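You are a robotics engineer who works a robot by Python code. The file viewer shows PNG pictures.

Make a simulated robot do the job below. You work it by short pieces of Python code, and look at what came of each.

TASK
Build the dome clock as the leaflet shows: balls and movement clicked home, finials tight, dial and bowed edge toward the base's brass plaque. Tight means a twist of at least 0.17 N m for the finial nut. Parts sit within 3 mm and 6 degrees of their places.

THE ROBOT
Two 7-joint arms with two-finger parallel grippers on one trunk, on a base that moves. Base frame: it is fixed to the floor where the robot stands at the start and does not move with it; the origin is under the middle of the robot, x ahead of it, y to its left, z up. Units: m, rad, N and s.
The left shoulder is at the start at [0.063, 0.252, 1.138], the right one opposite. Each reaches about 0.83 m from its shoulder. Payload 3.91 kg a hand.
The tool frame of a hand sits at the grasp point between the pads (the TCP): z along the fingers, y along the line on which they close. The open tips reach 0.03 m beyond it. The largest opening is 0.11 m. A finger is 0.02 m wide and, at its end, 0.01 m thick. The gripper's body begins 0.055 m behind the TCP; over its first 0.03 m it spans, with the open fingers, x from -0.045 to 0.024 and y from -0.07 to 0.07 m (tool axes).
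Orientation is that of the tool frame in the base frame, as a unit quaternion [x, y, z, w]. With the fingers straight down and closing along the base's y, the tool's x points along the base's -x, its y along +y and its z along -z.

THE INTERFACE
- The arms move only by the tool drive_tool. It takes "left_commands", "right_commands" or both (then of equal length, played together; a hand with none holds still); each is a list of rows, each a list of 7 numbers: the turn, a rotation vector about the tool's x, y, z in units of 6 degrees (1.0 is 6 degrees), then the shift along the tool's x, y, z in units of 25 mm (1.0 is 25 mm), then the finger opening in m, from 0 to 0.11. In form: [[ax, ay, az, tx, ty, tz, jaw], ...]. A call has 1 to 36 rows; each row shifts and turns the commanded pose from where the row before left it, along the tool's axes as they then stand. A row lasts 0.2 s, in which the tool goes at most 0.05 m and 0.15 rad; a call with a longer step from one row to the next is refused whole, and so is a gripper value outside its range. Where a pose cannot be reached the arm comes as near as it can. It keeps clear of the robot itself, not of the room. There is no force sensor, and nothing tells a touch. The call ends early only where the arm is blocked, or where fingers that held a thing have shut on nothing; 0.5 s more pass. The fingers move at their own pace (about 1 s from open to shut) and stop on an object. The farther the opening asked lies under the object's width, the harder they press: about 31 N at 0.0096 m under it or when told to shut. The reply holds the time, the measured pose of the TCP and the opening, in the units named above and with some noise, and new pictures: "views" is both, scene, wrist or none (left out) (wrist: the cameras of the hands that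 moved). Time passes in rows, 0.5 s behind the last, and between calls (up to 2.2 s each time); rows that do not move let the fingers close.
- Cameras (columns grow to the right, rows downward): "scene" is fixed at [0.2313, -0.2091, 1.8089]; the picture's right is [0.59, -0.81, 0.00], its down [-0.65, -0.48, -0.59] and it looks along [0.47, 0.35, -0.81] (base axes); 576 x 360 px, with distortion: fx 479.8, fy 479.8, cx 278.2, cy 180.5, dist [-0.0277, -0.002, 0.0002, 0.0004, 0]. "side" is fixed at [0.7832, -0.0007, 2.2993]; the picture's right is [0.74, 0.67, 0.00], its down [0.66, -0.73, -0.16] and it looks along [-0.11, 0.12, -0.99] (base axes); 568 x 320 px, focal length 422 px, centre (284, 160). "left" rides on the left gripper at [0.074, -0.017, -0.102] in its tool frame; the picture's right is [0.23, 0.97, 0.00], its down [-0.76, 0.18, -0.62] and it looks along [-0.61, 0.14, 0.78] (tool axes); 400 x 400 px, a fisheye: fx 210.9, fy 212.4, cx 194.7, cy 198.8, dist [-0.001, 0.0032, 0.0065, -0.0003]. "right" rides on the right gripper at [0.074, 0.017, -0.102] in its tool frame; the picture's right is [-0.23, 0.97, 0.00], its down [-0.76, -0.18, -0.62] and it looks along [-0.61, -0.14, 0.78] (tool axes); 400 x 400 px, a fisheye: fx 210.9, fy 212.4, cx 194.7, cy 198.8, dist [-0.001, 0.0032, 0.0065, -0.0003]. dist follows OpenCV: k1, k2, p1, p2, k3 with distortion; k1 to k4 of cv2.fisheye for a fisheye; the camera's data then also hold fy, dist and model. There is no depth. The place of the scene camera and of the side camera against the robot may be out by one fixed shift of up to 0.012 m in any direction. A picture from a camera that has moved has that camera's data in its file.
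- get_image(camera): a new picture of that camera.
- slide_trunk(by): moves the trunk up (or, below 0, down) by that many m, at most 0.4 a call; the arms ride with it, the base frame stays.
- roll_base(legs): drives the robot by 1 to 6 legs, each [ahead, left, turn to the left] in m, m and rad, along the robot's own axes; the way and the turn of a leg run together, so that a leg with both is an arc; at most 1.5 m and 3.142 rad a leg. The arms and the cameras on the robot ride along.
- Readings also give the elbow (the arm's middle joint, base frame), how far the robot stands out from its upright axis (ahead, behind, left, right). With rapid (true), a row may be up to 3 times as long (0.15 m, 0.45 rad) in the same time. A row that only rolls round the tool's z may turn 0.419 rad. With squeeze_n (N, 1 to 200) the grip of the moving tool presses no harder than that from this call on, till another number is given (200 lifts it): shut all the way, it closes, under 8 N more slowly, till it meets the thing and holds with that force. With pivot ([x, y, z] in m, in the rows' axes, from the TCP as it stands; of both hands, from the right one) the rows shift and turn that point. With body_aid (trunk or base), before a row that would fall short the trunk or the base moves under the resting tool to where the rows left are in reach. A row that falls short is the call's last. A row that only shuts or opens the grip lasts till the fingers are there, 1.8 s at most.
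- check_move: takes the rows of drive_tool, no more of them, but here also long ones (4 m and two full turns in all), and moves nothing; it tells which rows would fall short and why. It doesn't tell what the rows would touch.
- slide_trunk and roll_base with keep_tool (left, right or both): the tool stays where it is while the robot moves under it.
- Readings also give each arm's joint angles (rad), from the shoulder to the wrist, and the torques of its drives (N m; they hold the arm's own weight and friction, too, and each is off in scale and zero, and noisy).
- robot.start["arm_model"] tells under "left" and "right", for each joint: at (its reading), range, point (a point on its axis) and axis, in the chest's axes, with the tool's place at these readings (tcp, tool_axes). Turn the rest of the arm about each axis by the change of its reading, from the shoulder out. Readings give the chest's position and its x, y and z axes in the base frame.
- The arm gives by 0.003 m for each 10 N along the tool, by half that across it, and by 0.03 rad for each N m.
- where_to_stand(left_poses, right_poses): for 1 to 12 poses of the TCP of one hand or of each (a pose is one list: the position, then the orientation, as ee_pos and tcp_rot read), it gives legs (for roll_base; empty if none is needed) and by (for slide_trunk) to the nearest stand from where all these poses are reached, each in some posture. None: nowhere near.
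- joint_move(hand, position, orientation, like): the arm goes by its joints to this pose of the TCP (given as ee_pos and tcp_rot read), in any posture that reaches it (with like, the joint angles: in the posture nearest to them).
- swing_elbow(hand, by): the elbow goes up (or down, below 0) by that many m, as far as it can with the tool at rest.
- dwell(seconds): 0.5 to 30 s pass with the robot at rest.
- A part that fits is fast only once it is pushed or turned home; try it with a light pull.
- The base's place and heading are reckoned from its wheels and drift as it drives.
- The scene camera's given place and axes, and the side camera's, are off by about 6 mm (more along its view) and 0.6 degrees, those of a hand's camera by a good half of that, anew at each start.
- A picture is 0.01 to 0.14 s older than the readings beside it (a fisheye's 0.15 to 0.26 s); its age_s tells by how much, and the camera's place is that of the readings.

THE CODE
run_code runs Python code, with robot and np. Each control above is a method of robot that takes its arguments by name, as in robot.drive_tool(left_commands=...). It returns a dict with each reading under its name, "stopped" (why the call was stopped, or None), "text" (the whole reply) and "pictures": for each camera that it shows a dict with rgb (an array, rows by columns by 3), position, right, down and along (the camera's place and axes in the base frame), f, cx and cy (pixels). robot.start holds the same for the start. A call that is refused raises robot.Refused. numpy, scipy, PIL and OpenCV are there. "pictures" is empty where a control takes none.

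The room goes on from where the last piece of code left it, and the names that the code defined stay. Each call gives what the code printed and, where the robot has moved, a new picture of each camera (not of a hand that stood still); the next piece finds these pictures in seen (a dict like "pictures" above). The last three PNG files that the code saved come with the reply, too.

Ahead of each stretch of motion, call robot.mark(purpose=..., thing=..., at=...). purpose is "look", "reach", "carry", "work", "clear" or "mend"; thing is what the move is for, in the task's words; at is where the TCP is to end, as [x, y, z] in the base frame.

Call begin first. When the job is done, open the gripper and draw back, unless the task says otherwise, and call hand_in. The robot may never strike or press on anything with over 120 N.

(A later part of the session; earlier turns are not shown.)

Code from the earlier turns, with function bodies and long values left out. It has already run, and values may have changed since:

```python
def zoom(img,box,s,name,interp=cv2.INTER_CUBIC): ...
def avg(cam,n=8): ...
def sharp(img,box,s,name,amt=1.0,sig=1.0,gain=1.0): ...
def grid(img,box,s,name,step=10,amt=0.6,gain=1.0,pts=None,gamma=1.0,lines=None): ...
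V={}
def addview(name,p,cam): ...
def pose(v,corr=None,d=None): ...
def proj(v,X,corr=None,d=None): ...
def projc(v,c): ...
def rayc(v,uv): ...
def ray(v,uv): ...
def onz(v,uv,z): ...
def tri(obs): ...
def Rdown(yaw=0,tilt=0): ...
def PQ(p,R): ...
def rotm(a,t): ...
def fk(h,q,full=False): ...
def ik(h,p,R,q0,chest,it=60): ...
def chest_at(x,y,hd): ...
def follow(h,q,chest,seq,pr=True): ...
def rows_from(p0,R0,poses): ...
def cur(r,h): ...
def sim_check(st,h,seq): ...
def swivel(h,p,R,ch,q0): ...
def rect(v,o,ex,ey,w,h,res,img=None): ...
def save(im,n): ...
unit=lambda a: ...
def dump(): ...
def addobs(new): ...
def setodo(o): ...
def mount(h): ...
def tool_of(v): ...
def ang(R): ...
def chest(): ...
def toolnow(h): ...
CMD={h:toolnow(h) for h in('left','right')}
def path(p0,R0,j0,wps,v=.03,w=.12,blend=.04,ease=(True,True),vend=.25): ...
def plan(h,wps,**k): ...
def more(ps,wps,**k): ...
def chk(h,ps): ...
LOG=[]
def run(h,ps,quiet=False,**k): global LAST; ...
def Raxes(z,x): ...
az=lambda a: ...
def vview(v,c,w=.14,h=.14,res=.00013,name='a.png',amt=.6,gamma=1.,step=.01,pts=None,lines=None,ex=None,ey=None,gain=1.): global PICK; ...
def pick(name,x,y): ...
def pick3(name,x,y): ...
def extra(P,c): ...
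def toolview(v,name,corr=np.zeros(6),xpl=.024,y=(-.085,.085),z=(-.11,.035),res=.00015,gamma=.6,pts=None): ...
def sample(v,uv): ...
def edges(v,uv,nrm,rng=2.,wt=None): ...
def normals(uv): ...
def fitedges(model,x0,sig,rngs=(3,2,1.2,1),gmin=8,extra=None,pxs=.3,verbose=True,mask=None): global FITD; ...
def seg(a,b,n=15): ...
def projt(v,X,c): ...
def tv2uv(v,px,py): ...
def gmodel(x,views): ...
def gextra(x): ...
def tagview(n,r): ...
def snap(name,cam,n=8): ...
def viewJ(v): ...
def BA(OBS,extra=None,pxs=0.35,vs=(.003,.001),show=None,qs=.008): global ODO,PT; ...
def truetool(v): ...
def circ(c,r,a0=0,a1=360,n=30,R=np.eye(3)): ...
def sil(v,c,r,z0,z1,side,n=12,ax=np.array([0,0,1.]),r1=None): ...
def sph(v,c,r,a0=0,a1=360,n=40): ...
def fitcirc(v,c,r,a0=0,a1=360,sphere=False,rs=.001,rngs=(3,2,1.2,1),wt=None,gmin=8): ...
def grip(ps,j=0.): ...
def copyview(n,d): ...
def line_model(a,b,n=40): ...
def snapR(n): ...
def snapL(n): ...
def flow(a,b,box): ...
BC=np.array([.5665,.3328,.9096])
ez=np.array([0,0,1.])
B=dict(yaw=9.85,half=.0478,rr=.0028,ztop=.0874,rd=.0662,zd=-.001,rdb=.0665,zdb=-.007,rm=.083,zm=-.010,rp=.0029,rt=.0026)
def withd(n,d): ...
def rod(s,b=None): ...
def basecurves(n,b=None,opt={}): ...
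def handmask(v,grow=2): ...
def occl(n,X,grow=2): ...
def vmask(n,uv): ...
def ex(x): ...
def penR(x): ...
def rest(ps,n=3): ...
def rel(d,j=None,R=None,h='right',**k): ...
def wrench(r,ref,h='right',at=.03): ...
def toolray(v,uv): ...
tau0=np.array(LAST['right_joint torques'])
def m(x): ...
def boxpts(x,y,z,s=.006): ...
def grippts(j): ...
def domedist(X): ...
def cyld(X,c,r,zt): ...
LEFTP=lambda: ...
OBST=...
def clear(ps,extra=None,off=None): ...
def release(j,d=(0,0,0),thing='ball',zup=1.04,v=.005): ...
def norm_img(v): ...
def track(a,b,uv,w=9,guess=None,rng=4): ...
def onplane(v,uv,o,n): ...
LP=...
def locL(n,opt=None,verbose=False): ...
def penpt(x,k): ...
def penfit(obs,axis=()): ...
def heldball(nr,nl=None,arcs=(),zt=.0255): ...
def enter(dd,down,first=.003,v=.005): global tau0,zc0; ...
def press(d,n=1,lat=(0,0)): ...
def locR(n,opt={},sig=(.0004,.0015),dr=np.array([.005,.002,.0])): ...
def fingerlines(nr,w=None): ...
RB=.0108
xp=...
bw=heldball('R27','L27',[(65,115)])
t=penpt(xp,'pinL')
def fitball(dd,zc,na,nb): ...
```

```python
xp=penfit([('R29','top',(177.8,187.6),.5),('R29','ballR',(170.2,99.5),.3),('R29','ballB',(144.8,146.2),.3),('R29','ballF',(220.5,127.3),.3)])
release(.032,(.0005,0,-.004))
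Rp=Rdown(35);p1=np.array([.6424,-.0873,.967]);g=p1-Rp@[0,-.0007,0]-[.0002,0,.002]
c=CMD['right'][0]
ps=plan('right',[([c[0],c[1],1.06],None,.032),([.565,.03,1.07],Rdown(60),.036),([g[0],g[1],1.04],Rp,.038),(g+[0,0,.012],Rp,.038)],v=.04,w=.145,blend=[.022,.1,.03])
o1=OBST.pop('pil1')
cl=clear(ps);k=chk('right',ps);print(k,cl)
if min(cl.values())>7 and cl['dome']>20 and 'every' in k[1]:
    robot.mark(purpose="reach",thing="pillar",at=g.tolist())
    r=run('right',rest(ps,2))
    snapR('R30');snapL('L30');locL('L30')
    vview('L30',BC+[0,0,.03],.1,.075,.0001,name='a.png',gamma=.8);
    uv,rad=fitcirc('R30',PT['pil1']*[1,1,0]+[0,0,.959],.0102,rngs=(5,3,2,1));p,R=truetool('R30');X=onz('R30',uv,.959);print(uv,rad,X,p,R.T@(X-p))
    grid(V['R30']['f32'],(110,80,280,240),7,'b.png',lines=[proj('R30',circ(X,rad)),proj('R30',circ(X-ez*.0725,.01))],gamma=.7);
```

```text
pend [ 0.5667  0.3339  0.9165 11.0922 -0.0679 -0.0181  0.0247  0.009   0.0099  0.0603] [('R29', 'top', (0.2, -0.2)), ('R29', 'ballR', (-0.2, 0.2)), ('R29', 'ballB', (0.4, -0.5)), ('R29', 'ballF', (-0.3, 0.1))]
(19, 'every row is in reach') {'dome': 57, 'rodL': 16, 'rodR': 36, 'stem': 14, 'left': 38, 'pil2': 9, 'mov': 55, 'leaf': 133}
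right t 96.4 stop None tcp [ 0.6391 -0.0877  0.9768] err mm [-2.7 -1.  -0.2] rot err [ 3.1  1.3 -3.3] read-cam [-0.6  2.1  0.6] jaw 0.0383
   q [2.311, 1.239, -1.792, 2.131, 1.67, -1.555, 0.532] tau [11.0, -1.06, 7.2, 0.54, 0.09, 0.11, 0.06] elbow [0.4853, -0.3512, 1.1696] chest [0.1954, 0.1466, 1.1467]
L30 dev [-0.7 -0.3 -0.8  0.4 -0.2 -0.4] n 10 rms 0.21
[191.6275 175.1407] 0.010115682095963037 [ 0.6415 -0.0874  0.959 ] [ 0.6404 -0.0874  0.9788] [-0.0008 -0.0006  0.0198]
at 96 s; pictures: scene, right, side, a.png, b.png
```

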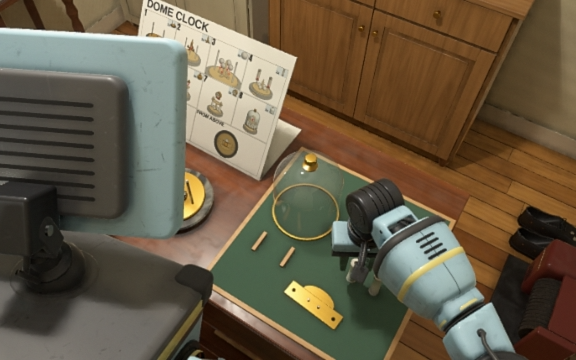

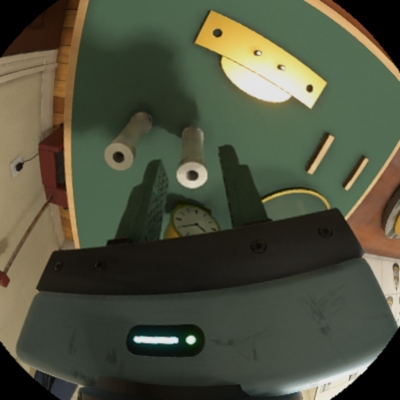

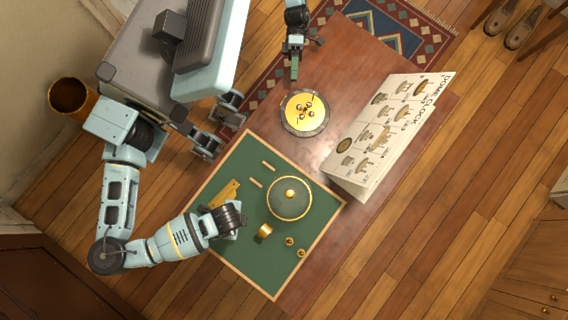

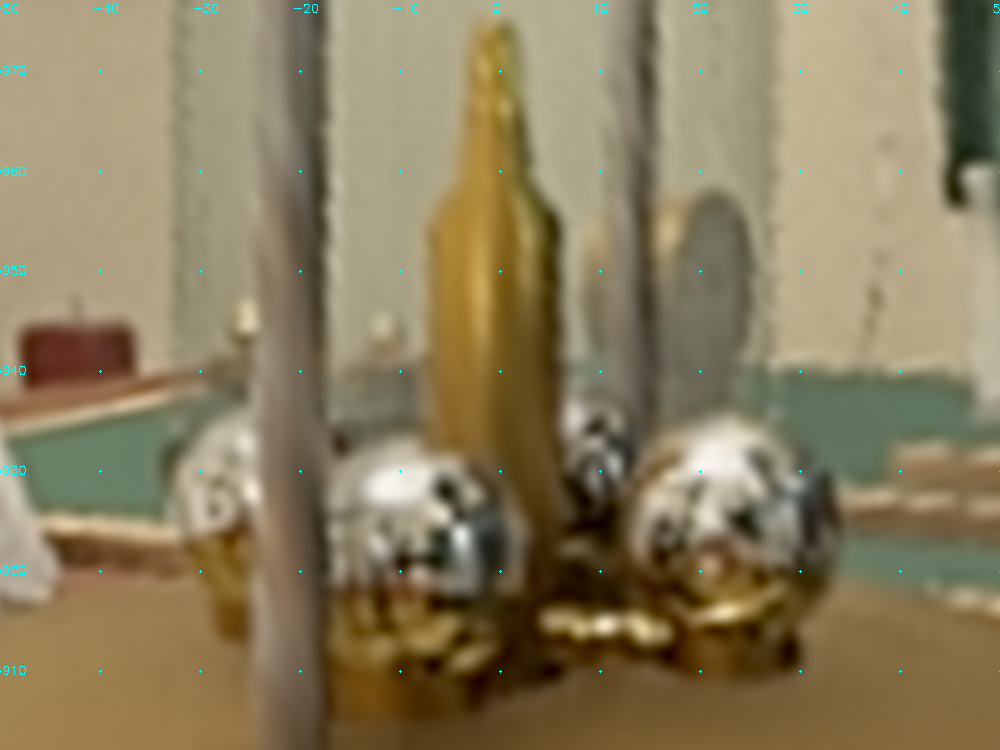

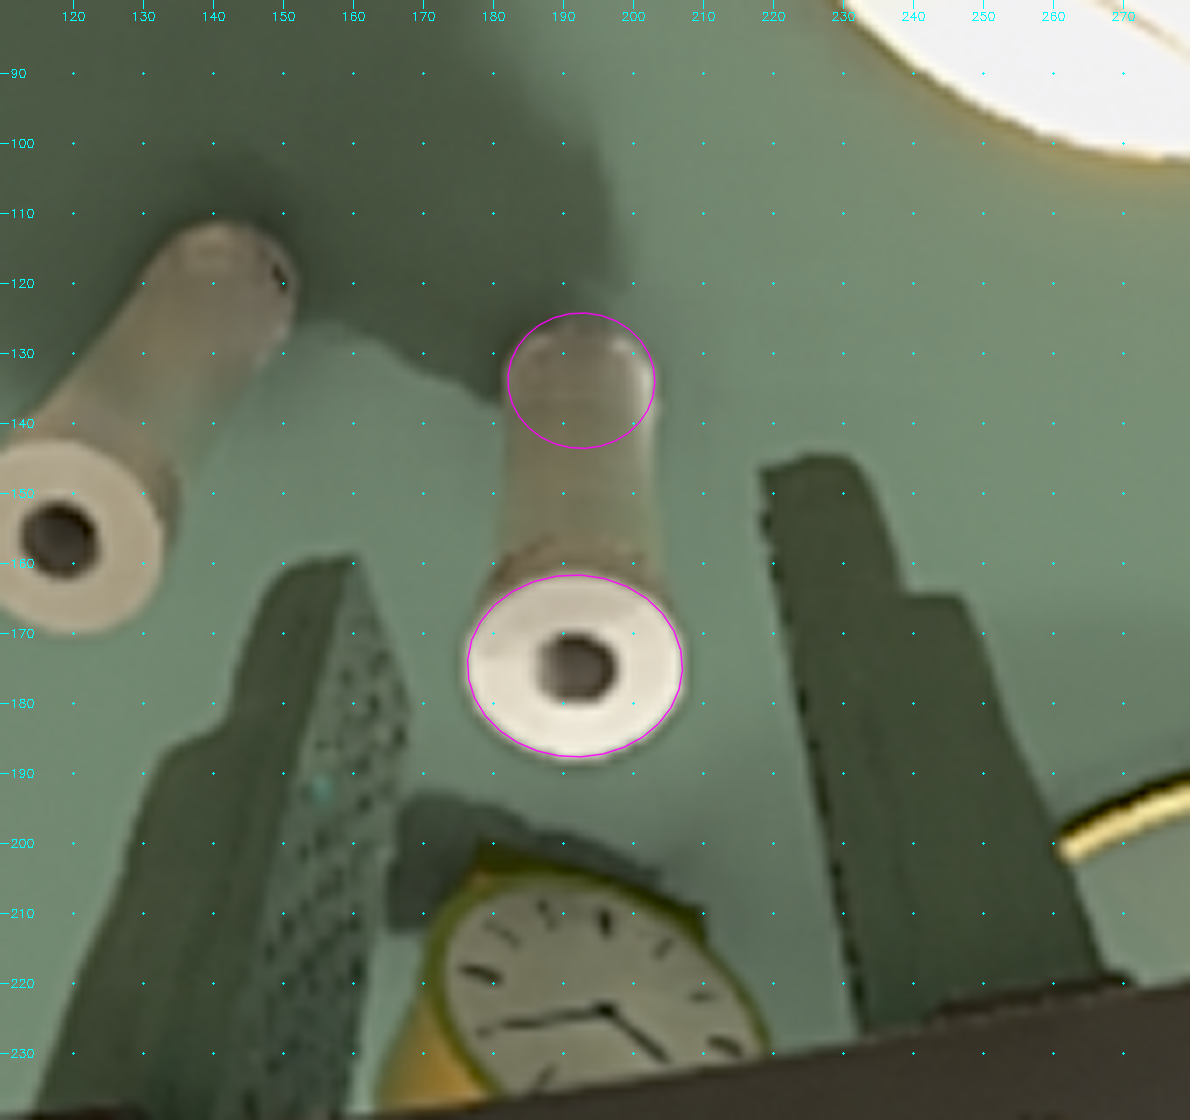

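```python
r=run('right',grip(rel([.0005,.0003,-.012],j=.032,v=.01)))
c=CMD['right'][0]
hov=rod(1)*[1,1,0]+[0,0,1.008]-Rp@[0,-.0007,.0805]-[-.0012,-.0003,.0017]
ps=plan('right',[([c[0],c[1],1.065],None,None),([.555,.0,1.11],None,None),([hov[0],hov[1],1.12],None,None),(hov,None,None)],v=.04,w=.145,blend=[.04,.08,.016])
cl=clear(ps,extra=np.vstack([circ([0,0,z],.01) for z in(.04,.06,.0805)]));k=chk('right',ps);print(k,cl)
if r['right_gripper_width']>.016 and min(cl.values())>7 and 'every' in k[1]:
    robot.mark(purpose="carry",thing="pillar",at=(hov-[0,0,.098]).tolist())
    r=run('right',rest(ps))
    snapR('R31');snapL('L31');locL('L31')
    p,R=truetool('R31');occl('R31',p+np.vstack([circ([0,0,z],.0105) for z in(.008,.0805)])@R.T);locR('R31')
    vview('L31',rod(1)+[0,0,.115],.07,.11,.0001,name='a.png',gamma=.8,lines=fingerlines('R31'));
    grid(V['R31']['f32'],(90,40,260,210),6,'b.png',lines=[c[1] for c in basecurves('R31')],gamma=.8);
```

```text
right t 97.8 stop None tcp [ 0.6398 -0.0864  0.966 ] err mm [-2.5  0.1  1. ] rot err [ 3.   2.  -3.4] read-cam [ 0.5  1.2 -0.9] jaw 0.0176
   q [2.283, 1.236, -1.801, 2.129, 1.646, -1.531, 0.534] tau [11.13, -1.63, 7.29, 0.3, 0.0, 0.13, 0.11] elbow [0.4849, -0.3504, 1.1633] chest [0.1956, 0.1467, 1.1467]
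(18, 'every row is in reach') {'dome': 64, 'rodL': 11, 'rodR': 41, 'stem': 35, 'left': 66, 'pil2': 16, 'mov': 54, 'leaf': 185}
right t 102.9 stop None tcp [0.5603 0.3798 1.0878] err mm [ 1.2 -1.   1. ] rot err [ 2.5  2.8 -4.5] read-cam [-0.7  1.8 -0.9] jaw 0.0176
   q [2.285, -0.197, -1.445, 1.157, 1.768, -1.733, 1.037] tau [16.82, 4.15, 6.81, -0.42, 0.04, 0.16, 0.04] elbow [0.5533, 0.0807, 1.2218] chest [0.1956, 0.1467, 1.1466]
L31 dev [-0.8 -0.8  0.2  0.2 -0.1 -0.3] n 10 rms 0.11
edge res -0.86/0.33(18) 0.05/0.18(19) 0.02/0.22(20) 0.69/0.61(14) - -0.17/0.08(9) -0.05/0.25(100) 0.07/0.47(82)
R31 dev [ 0.1  0.2  0.1  1.2 -0.8  0.8] true tcp [0.5608 0.3809 1.0886] (np.float64(35.02), array([-0.0035,  0.0063, -1.    ])) true-cmd [1.7 0.1 1.8] true-cam [0.5 1.1 0.9]
at 103 s; pictures: scene, right, side, a.png, b.png
```

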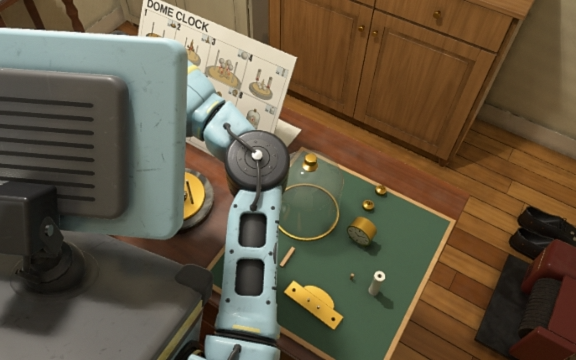

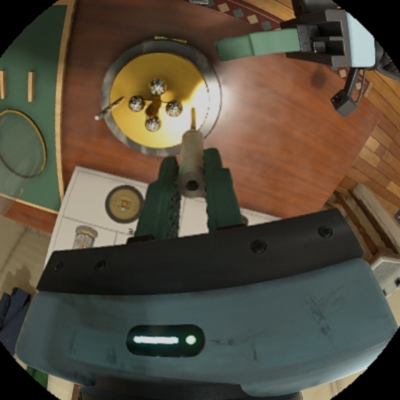

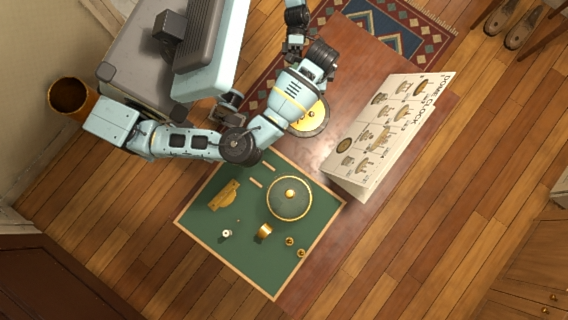

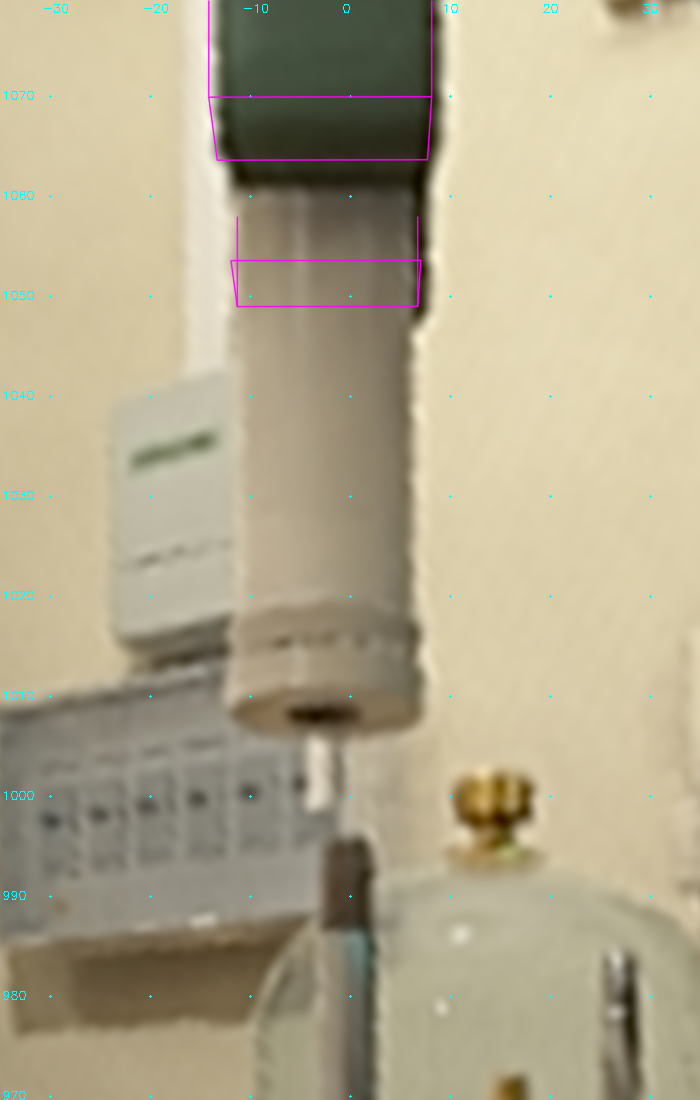

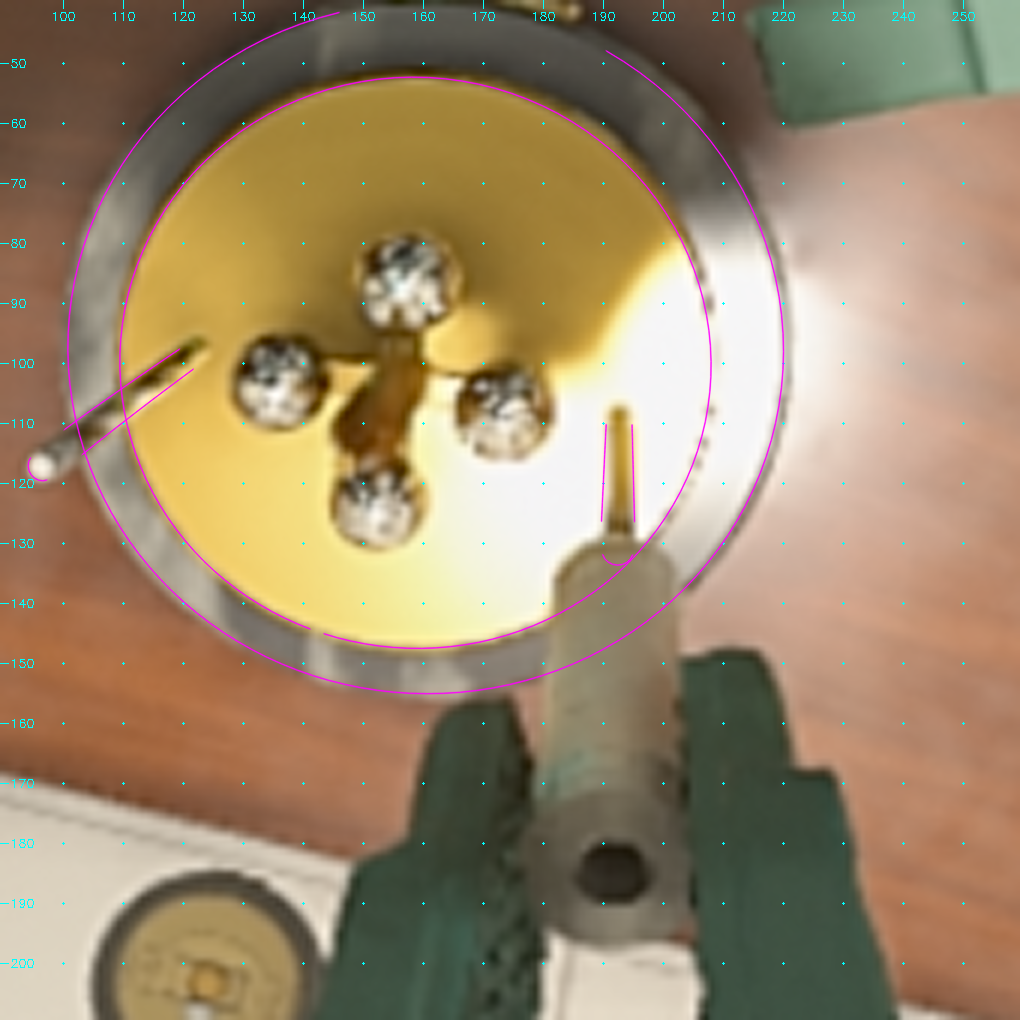

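```python
def lat(v,X):
    return np.cross(unit((X-pose(V[v])[1])*[1,1,0]),ez)
def latfit(v,c,r,z0,z1,n=12,rs=.0005):
    e=lat(v,c);x,sd=fitedges(lambda x:[(v,proj(v,sil(v,c+e*x[0],x[1],z0,z1,s,n))) for s in(1,-1)],[0,r],[.003,rs],rngs=(2.5,1.5,1),verbose=False);return e,x[0],x[1]
def pillaroff(nr,nl,s):
    p,R=truetool(nr);b=p+R@[0,-.0007,.0805]
    eL,a,ra=latfit(nl,b,.009,.012,.02);_,a2,_=latfit(nl,b,.009,.028,.038);_,c,rc=latfit(nl,rod(s),.0027,.066,.084)
    eR,a1,ra1=latfit(nr,b,.009,.012,.02);_,a3,_=latfit(nr,b,.009,.025,.032);_,c1,rc1=latfit(nr,rod(s),.0027,.045,.072)
    print('L pillar',a,a2,ra,'rod',c,rc,'R pillar',a1,a3,ra1,'rod',c1,rc1)
    d=np.linalg.solve(np.array([eL[:2],eR[:2]]),[eL@(rod(s)-b)+c-a,eR@(rod(s)-b)+c1-a1]);print('move mm',d*1000,'bottom z',b[2]);return d
dd=pillaroff('R31','L31',1)
xp=penfit([('R31','ballF',(157.3,86.6),.3),('R31','ballR',(136.2,103),.3),('R31','ballL',(173.4,107.8),.3),('R31','ballB',(152.6,123.3),.3)])
```

```text
L pillar 0.0006143197085770402 0.0004767327997026833 0.00841227290694071 rod -0.00016535329486916977 0.0026467909049484734 R pillar 0.0005304359223488247 0.0004364869105933475 0.009367341121193787 rod -0.0006389578738945331 0.0022012841881094386
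move mm [-2.5987  0.3742] bottom z 1.0081265155096262
pend [ 0.5669  0.3324  0.9157 11.1697  0.0166 -0.0171  0.024   0.009   0.0087  0.0588] [('R31', 'ballF', (-0.1, 0.1)), ('R31', 'ballR', (0.0, 0.0)), ('R31', 'ballL', (0.2, 0.1)), ('R31', 'ballB', (-0.0, -0.3))]
at 103 s; pictures: none, as the robot has not moved
```

```python
F,dz=enter([-.0025,.0002],.018,first=.005,v=.006)
if F[2]<4.5 and dz>.0155:
    r=run('right',rel([0,0,-(.0975-dz)],v=.014,vend=.35));print(wrench(r,tau0),zc0-LOG[-1][2][2])
snapR('R32');snapL('L32');locL('L32')
vview('L32',BC+[0,0,.05],.1,.13,.00013,name='a.png',gamma=.8);
```

```text
right t 104.3 stop None tcp [0.5565 0.3789 1.0687] err mm [-0.1 -2.  -0.1] rot err [ 1.6 -2.  -4.1] read-cam [0.3 2.8 1.7] jaw 0.0174
   q [2.255, -0.187, -1.461, 1.203, 1.747, -1.707, 1.065] tau [15.69, 3.44, 7.22, 0.35, 0.53, 0.11, 0.08] elbow [0.5595, 0.0764, 1.2105] chest [0.1958, 0.1468, 1.1466]
F [2.3 0.4 0.4] went 0.019089252142727275
right t 106.3 stop None tcp [0.5574 0.381  0.992 ] err mm [0.8 0.  1.6] rot err [ 0.2  1.7 -5.8] read-cam [-1.4  1.7 -1.6] jaw 0.0177
   q [2.133, -0.175, -1.557, 1.264, 1.663, -1.597, 1.091] tau [15.28, 0.43, 7.62, 2.12, 0.84, 0.93, 0.13] elbow [0.5643, 0.0771, 1.1682] chest [0.1964, 0.1475, 1.1476]
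[ 4.5 -3.1  1.7] 0.09578480679114887
L32 dev [-1.6  0.1 -0.1 -0.  -0.8 -0.1] n 11 rms 1.22
at 106 s; pictures: scene, right, side, a.png
```

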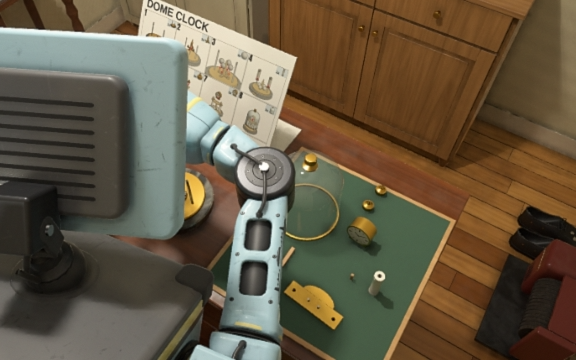

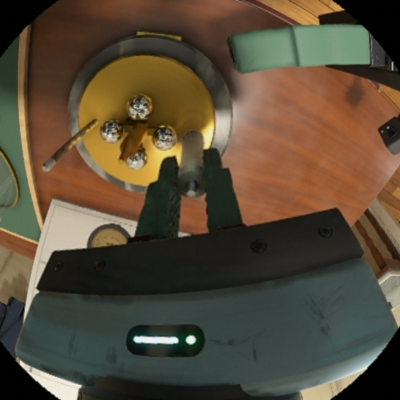

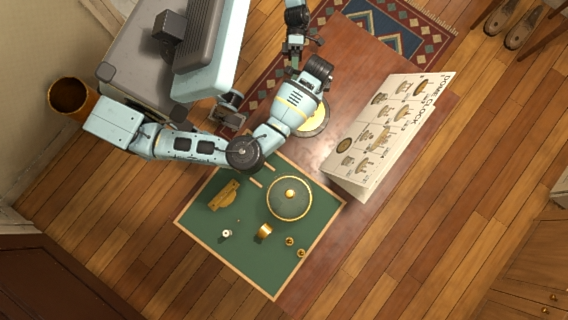

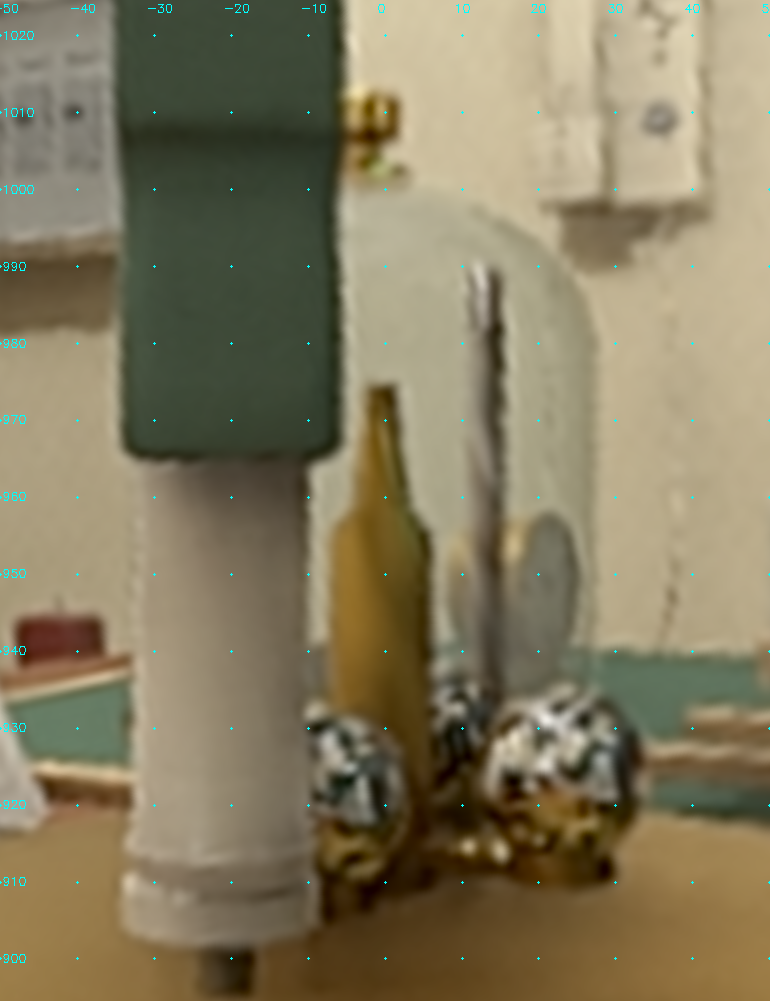

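```python
r=release(.031,(.0006,-.0005,-.0025),thing='pillar',zup=1.06)
p2=np.array([.6452,-.1373,.967]);g=p2-Rp@[0,-.0007,0]-[-.0012,-.0005,.002]
c=CMD['right'][0]
ps=plan('right',[([c[0],c[1],1.06],None,.031),([.56,.0,1.07],None,.036),([g[0],g[1],1.04],Rp,.038),(g+[0,0,.012],Rp,.038)],v=.04,w=.145,blend=[.022,.1,.03])
o2=OBST.pop('pil2')
cl=clear(ps);k=chk('right',ps);print(k,cl)
if min(cl.values())>7 and cl['dome']>20 and 'every' in k[1]:
    robot.mark(purpose="reach",thing="pillar",at=g.tolist())
    r=run('right',rest(ps,2))
    snapR('R33');snapL('L33');locL('L33',verbose=True)
    vview('L33',BC+[0,0,.04],.1,.13,.00013,name='a.png',gamma=.8,lines=[circ(rod(1),.0102,60,180)],pts=[rod(s)+ez*B['ztop'] for s in(1,-1)]);
    uv,rad=fitcirc('R33',p2*[1,1,0]+[0,0,.959],.0102,rngs=(5,3,2,1));p,R=truetool('R33');X=onz('R33',uv,.959);print(uv,rad,X,p,R.T@(X-p))
    grid(V['R33']['f32'],(110,80,280,240),6,'b.png',lines=[proj('R33',circ(X,rad)),proj('R33',circ(X-ez*.0725,.01))],gamma=.7);
```

```text
(19, 'every row is in reach') {'dome': 70, 'rodL': 12, 'rodR': 36, 'stem': 18, 'left': 50, 'mov': 77, 'leaf': 161}
right t 111.5 stop None tcp [ 0.6452 -0.1365  0.9776] err mm [-0.8 -0.3  0.6] rot err [ 1.5  0.3 -3.5] read-cam [-1.4  1.5  0.1] jaw 0.0373
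   q [1.988, 1.363, -1.421, 2.103, 1.616, -1.663, 0.393] tau [9.41, 2.49, 7.25, 0.84, 0.03, 0.25, 0.1] elbow [0.4542, -0.3764, 1.1392] chest [0.196, 0.1476, 1.1466]
L33 dev [-0.1  0.  -0.2  0.1  0.   0. ] n 9 rms 0.13
[(array([-1.62,  3.94]), 0.58), (array([-0.44, -0.5 ]), 0.92), (array([-0.06,  0.  ]), 0.91), (array([-0.12,  0.  ]), 1.0), (array([-0.19, -0.06]), 0.99), (array([-0.06,  0.06]), 0.98), (array([ 0.  , -0.12]), 0.98), (array([-0.06,  0.  ]), 1.0), (array([0., 0.]), 1.0), (array([-0.06,  0.06]), 1.0), (array([-1.44, -4.94]), 0.28)]
[190.7337 172.5959] 0.010171105036779017 [ 0.6465 -0.1375  0.959 ] [ 0.6465 -0.1364  0.9796] [ 0.0008 -0.0008  0.0206]
at 112 s; pictures: scene, right, side, a.png, b.png
```

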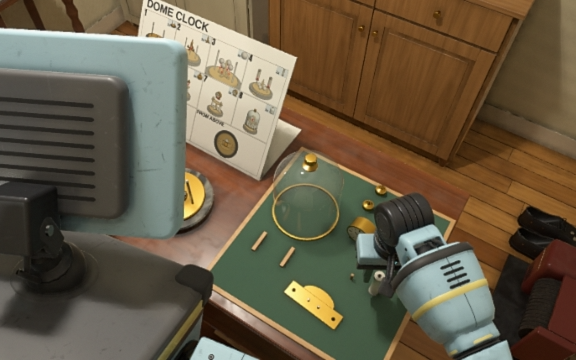

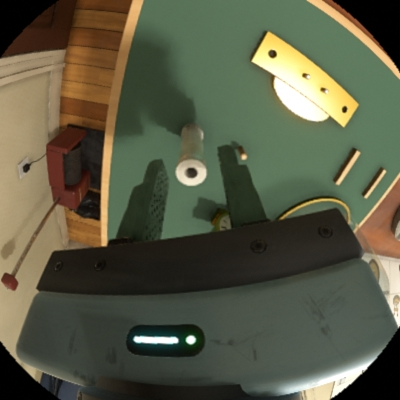

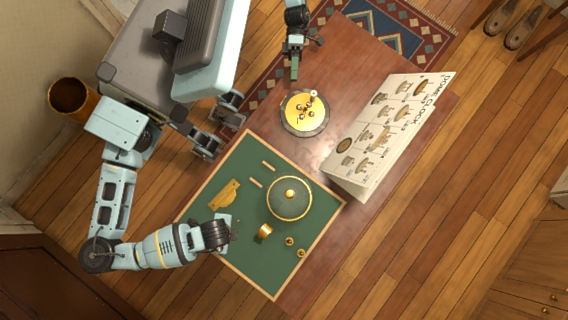

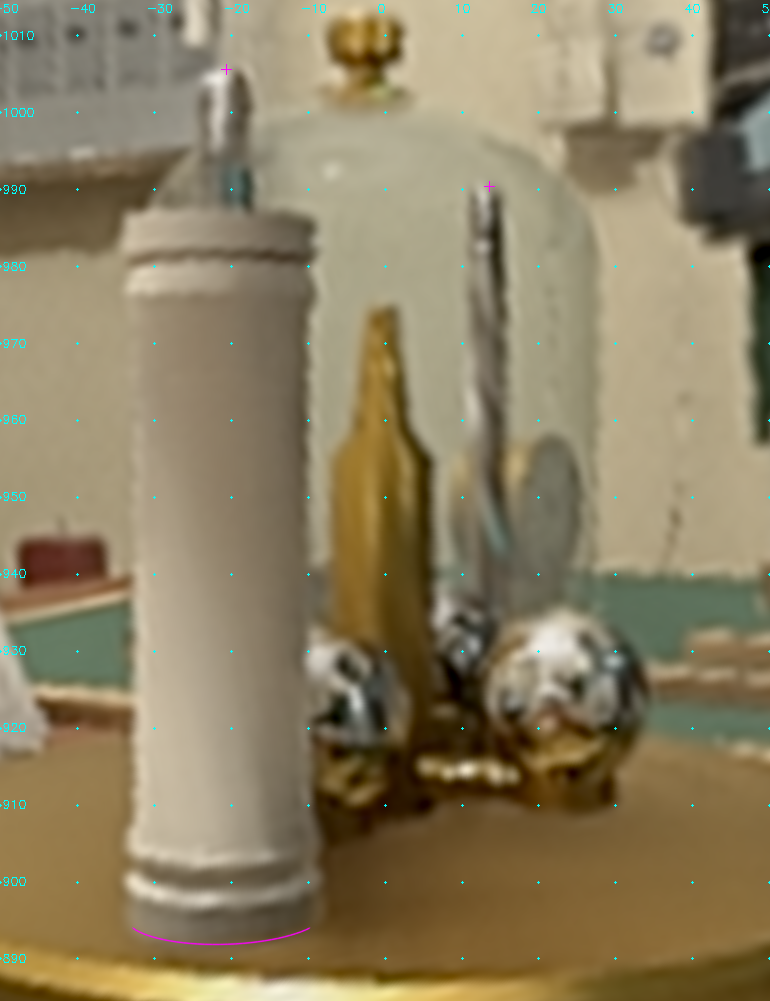

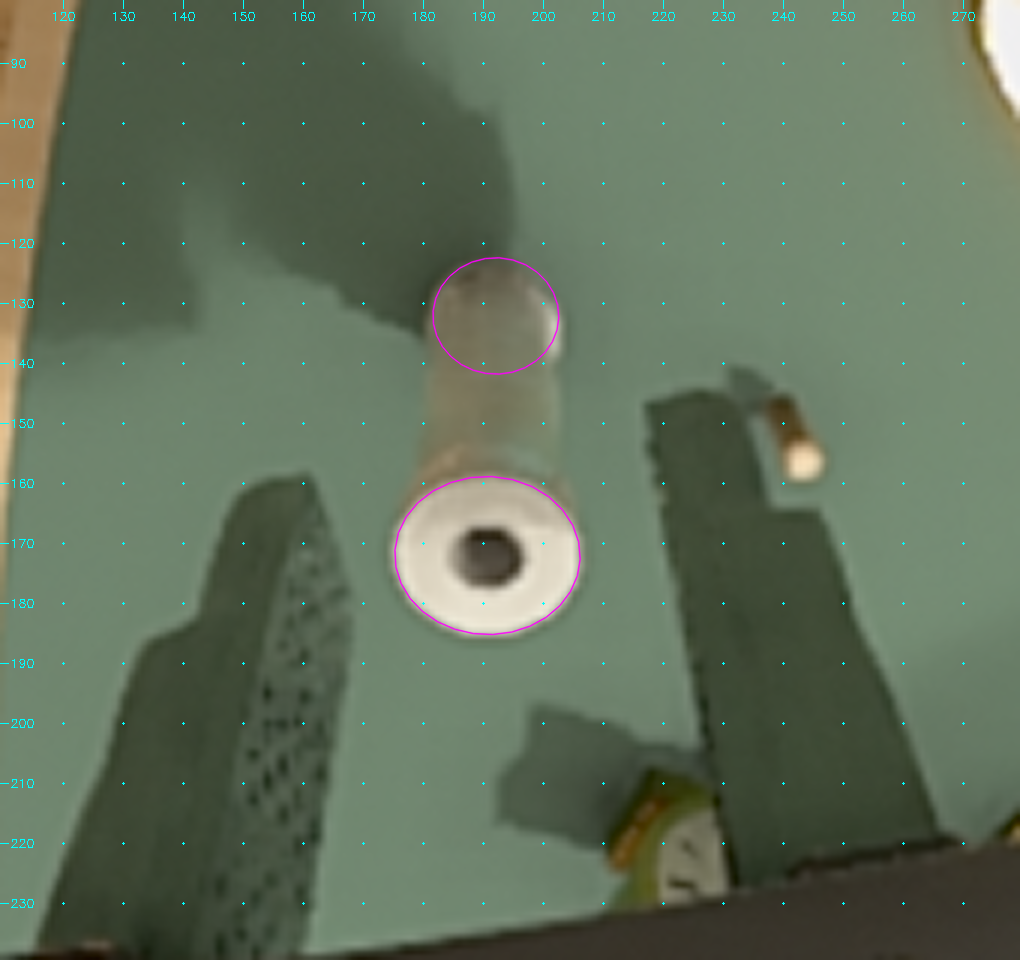

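```python
LP=LP[1:-1]
r=run('right',grip(rel([-.0004,-.0003,-.0125],j=.032,v=.01)))
c=CMD['right'][0]
hov=rod(-1)*[1,1,0]+[0,0,1.008]-Rp@[0,-.0007,.0805]-[.001,0,.0017]
ps=plan('right',[([c[0],c[1],1.065],None,None),([.555,.0,1.11],None,None),([hov[0],hov[1],1.12],None,None),(hov,None,None)],v=.04,w=.145,blend=[.04,.08,.016])
cl=clear(ps,extra=np.vstack([circ([0,0,z],.01) for z in(.04,.06,.0805)]));k=chk('right',ps);print(k,cl)
if r['right_gripper_width']>.016 and min(cl.values())>7 and 'every' in k[1]:
    robot.mark(purpose="carry",thing="pillar",at=(hov-[0,0,.098]).tolist())
    r=run('right',rest(ps))
    snapR('R34');snapL('L34');locL('L34')
    p,R=truetool('R34');occl('R34',p+np.vstack([circ([0,0,z],.0105) for z in(.008,.0805)])@R.T);locR('R34')
    vview('L34',rod(-1)+[0,0,.115],.07,.11,.0001,name='a.png',gamma=.8,lines=fingerlines('R34'));
    grid(V['R34']['f32'],(140,50,310,210),6,'b.png',lines=[c[1] for c in basecurves('R34')],gamma=.8);
    dd=pillaroff('R34','L34',-1)
```

```text
right t 112.9 stop None tcp [ 0.6436 -0.1369  0.9644] err mm [-2.  -0.4 -0.1] rot err [ 0.6 -0.1 -4.5] read-cam [-0.3  0.5 -0.8] jaw 0.0177
   q [1.96, 1.367, -1.433, 2.11, 1.59, -1.634, 0.393] tau [9.57, 2.19, 7.26, 1.18, 0.1, 0.19, 0.1] elbow [0.4533, -0.3767, 1.1339] chest [0.196, 0.1476, 1.1466]
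(17, 'every row is in reach') {'dome': 81, 'rodL': 70, 'rodR': 11, 'stem': 35, 'left': 120, 'mov': 80, 'leaf': 180}
right t 117.0 stop None tcp [0.5717 0.2862 1.0893] err mm [-1.6 -0.1  2.5] rot err [ 1.7 -0.6 -3.6] read-cam [-0.7  1.7 -0.7] jaw 0.0177
   q [2.318, 0.112, -1.494, 1.55, 1.852, -1.681, 1.114] tau [16.73, 3.66, 7.54, -1.02, 0.11, 0.12, 0.11] elbow [0.5898, -0.0199, 1.2356] chest [0.1952, 0.1461, 1.1483]
L34 dev [-0.7 -0.9  0.2  0.2 -0.1 -0.1] n 9 rms 0.17
edge res -0.12/0.48(6) -0.72/0.80(4) -0.56/0.28(15) 0.21/0.16(15) -0.03/0.10(9) - 0.08/0.25(91) -0.04/0.54(80)
R34 dev [ 0.1 -0.   0.  -0.1 -1.9  2.1] true tcp [0.5727 0.286  1.0885] (np.float64(35.09), array([ 0.0008,  0.0057, -1.    ])) true-cmd [-0.6 -0.2  1.7] true-cam [ 1.  -0.1 -0.8]
L pillar 0.0005669355571114788 0.00022641614580125915 0.00843829951834325 rod -0.00028248718620172206 0.0027246079216105843 R pillar 1.5851198984337214e-06 0.0001520893762284854 0.008913901907254048 rod -0.00022245437898060162 0.002345355531769222
move mm [2.2659 0.2895] bottom z 1.0080106456283877
at 117 s; pictures: scene, right, side, a.png, b.png
```

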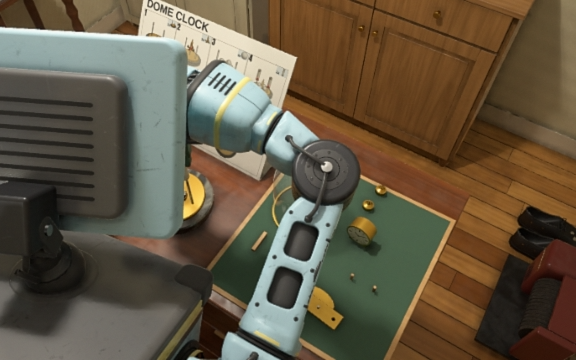

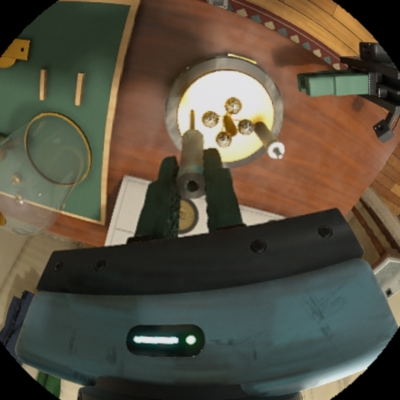

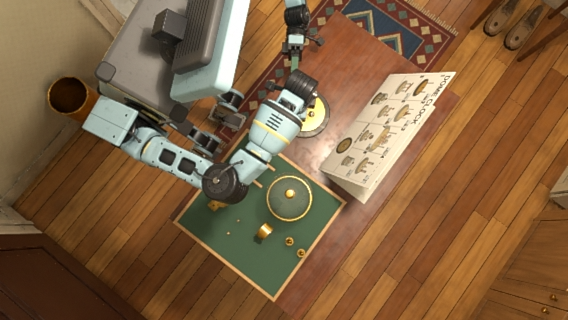

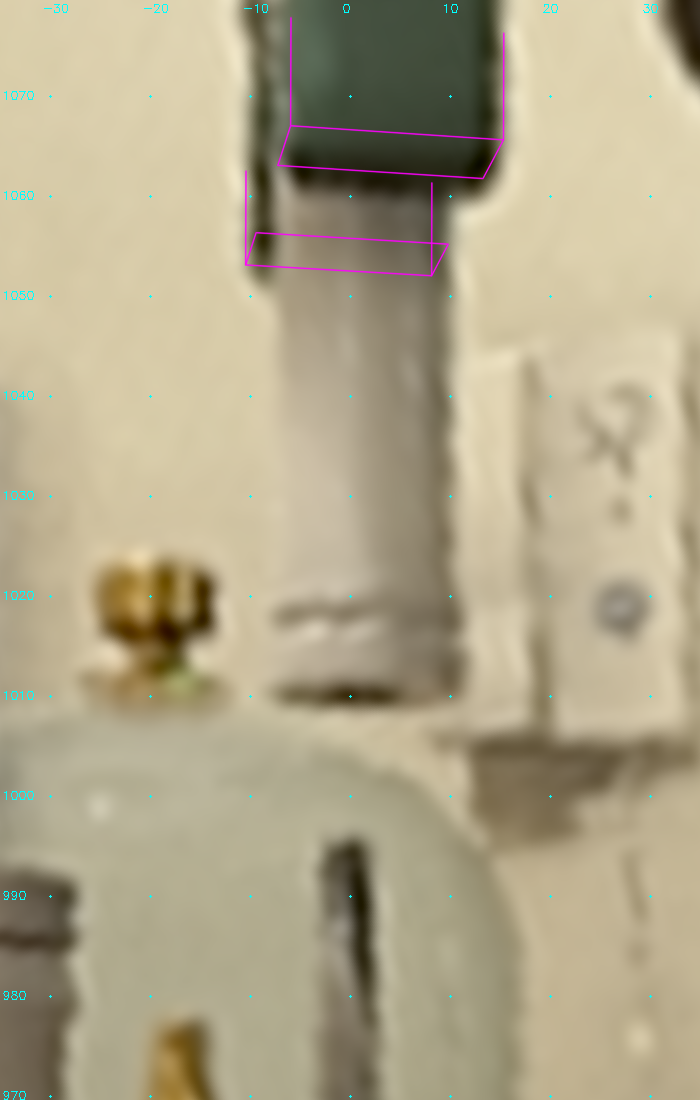

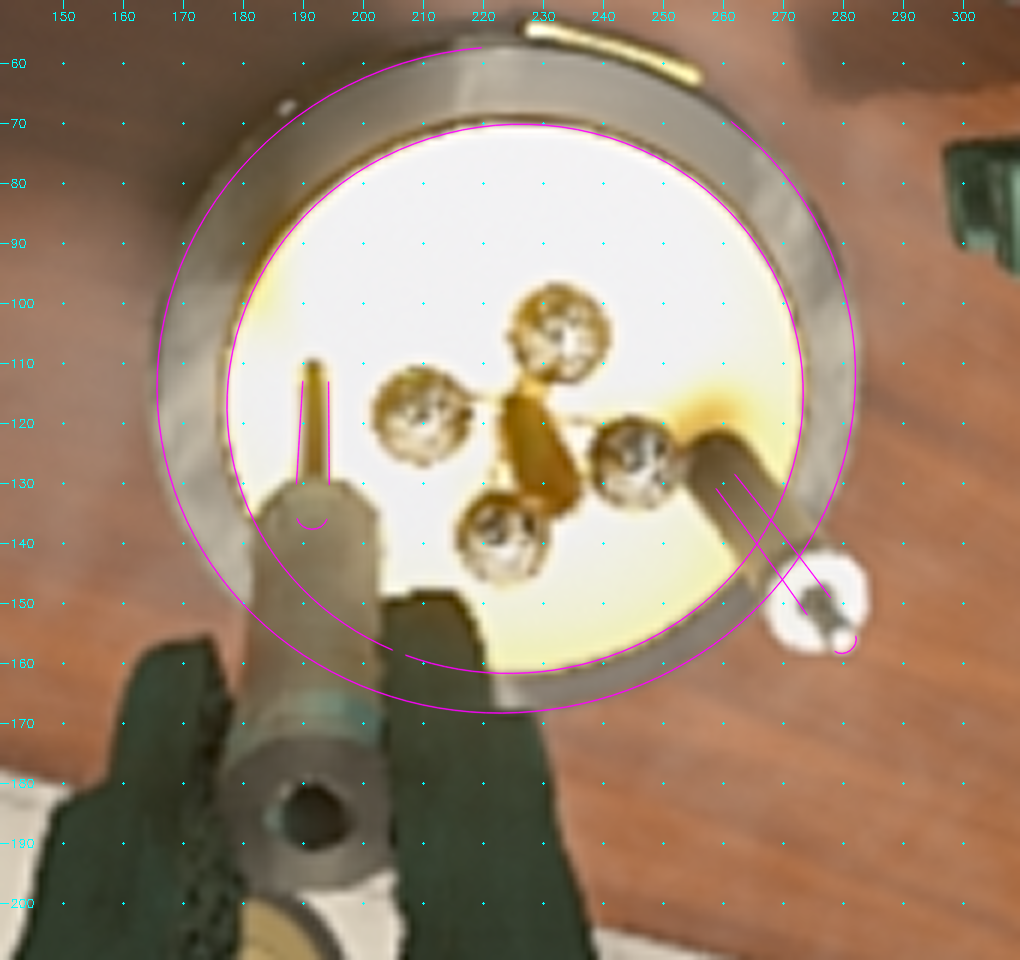

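```python
F,dz=enter([.0019,.0003],.020,first=.006,v=.006)
if F[2]<4.5 and dz>.0175:
    r=run('right',rest(rel([np.clip(F[0],-4,4)*.00015,np.clip(F[1],-4,4)*.00015,-(.0998-dz)],v=.014,vend=.25),1));print(wrench(r,tau0),zc0-LOG[-1][2][2])
snapR('R35');snapL('L35');locL('L35')
vview('L35',BC+[0,0,.05],.1,.13,.00013,name='a.png',gamma=.8);
vview('R30',[.555,-.056,.892],.16,.09,.00014,'b.png',ex=[0,-1,0],ey=[-1,0,0]);
vview('R33',[.555,-.056,.892],.16,.09,.00014,'c.png',ex=[0,-1,0],ey=[-1,0,0]);
```

```text
right t 118.5 stop None tcp [0.5732 0.2859 1.0676] err mm [-2.  -0.7  0.8] rot err [-0.9  0.3 -3.6] read-cam [-0.1  2.2  1.3] jaw 0.0177
   q [2.286, 0.115, -1.513, 1.564, 1.82, -1.658, 1.119] tau [16.71, 3.15, 7.77, -0.34, 0.02, 0.49, 0.1] elbow [0.5892, -0.0187, 1.2255] chest [0.1952, 0.146, 1.1483]
F [ 0.  -1.7  0.6] went 0.021738158687743647
right t 120.4 stop None tcp [0.5744 0.285  0.9899] err mm [-0.8 -1.3  1.2] rot err [ 0.3  1.6 -4.4] read-cam [-0.9  2.3  1.5] jaw 0.0177
   q [2.182, 0.127, -1.613, 1.627, 1.716, -1.538, 1.145] tau [16.78, 2.96, 8.03, 0.65, 0.04, 0.24, 0.14] elbow [0.5994, -0.0194, 1.183] chest [0.1965, 0.1468, 1.1465]
[ 0.3 -0.6 -0.3] 0.09939782250922269
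L35 dev [-0.2  0.4 -0.5  0.2 -0.  -0. ] n 9 rms 0.08
at 120 s; pictures: scene, right, side, a.png, b.png, c.png
```

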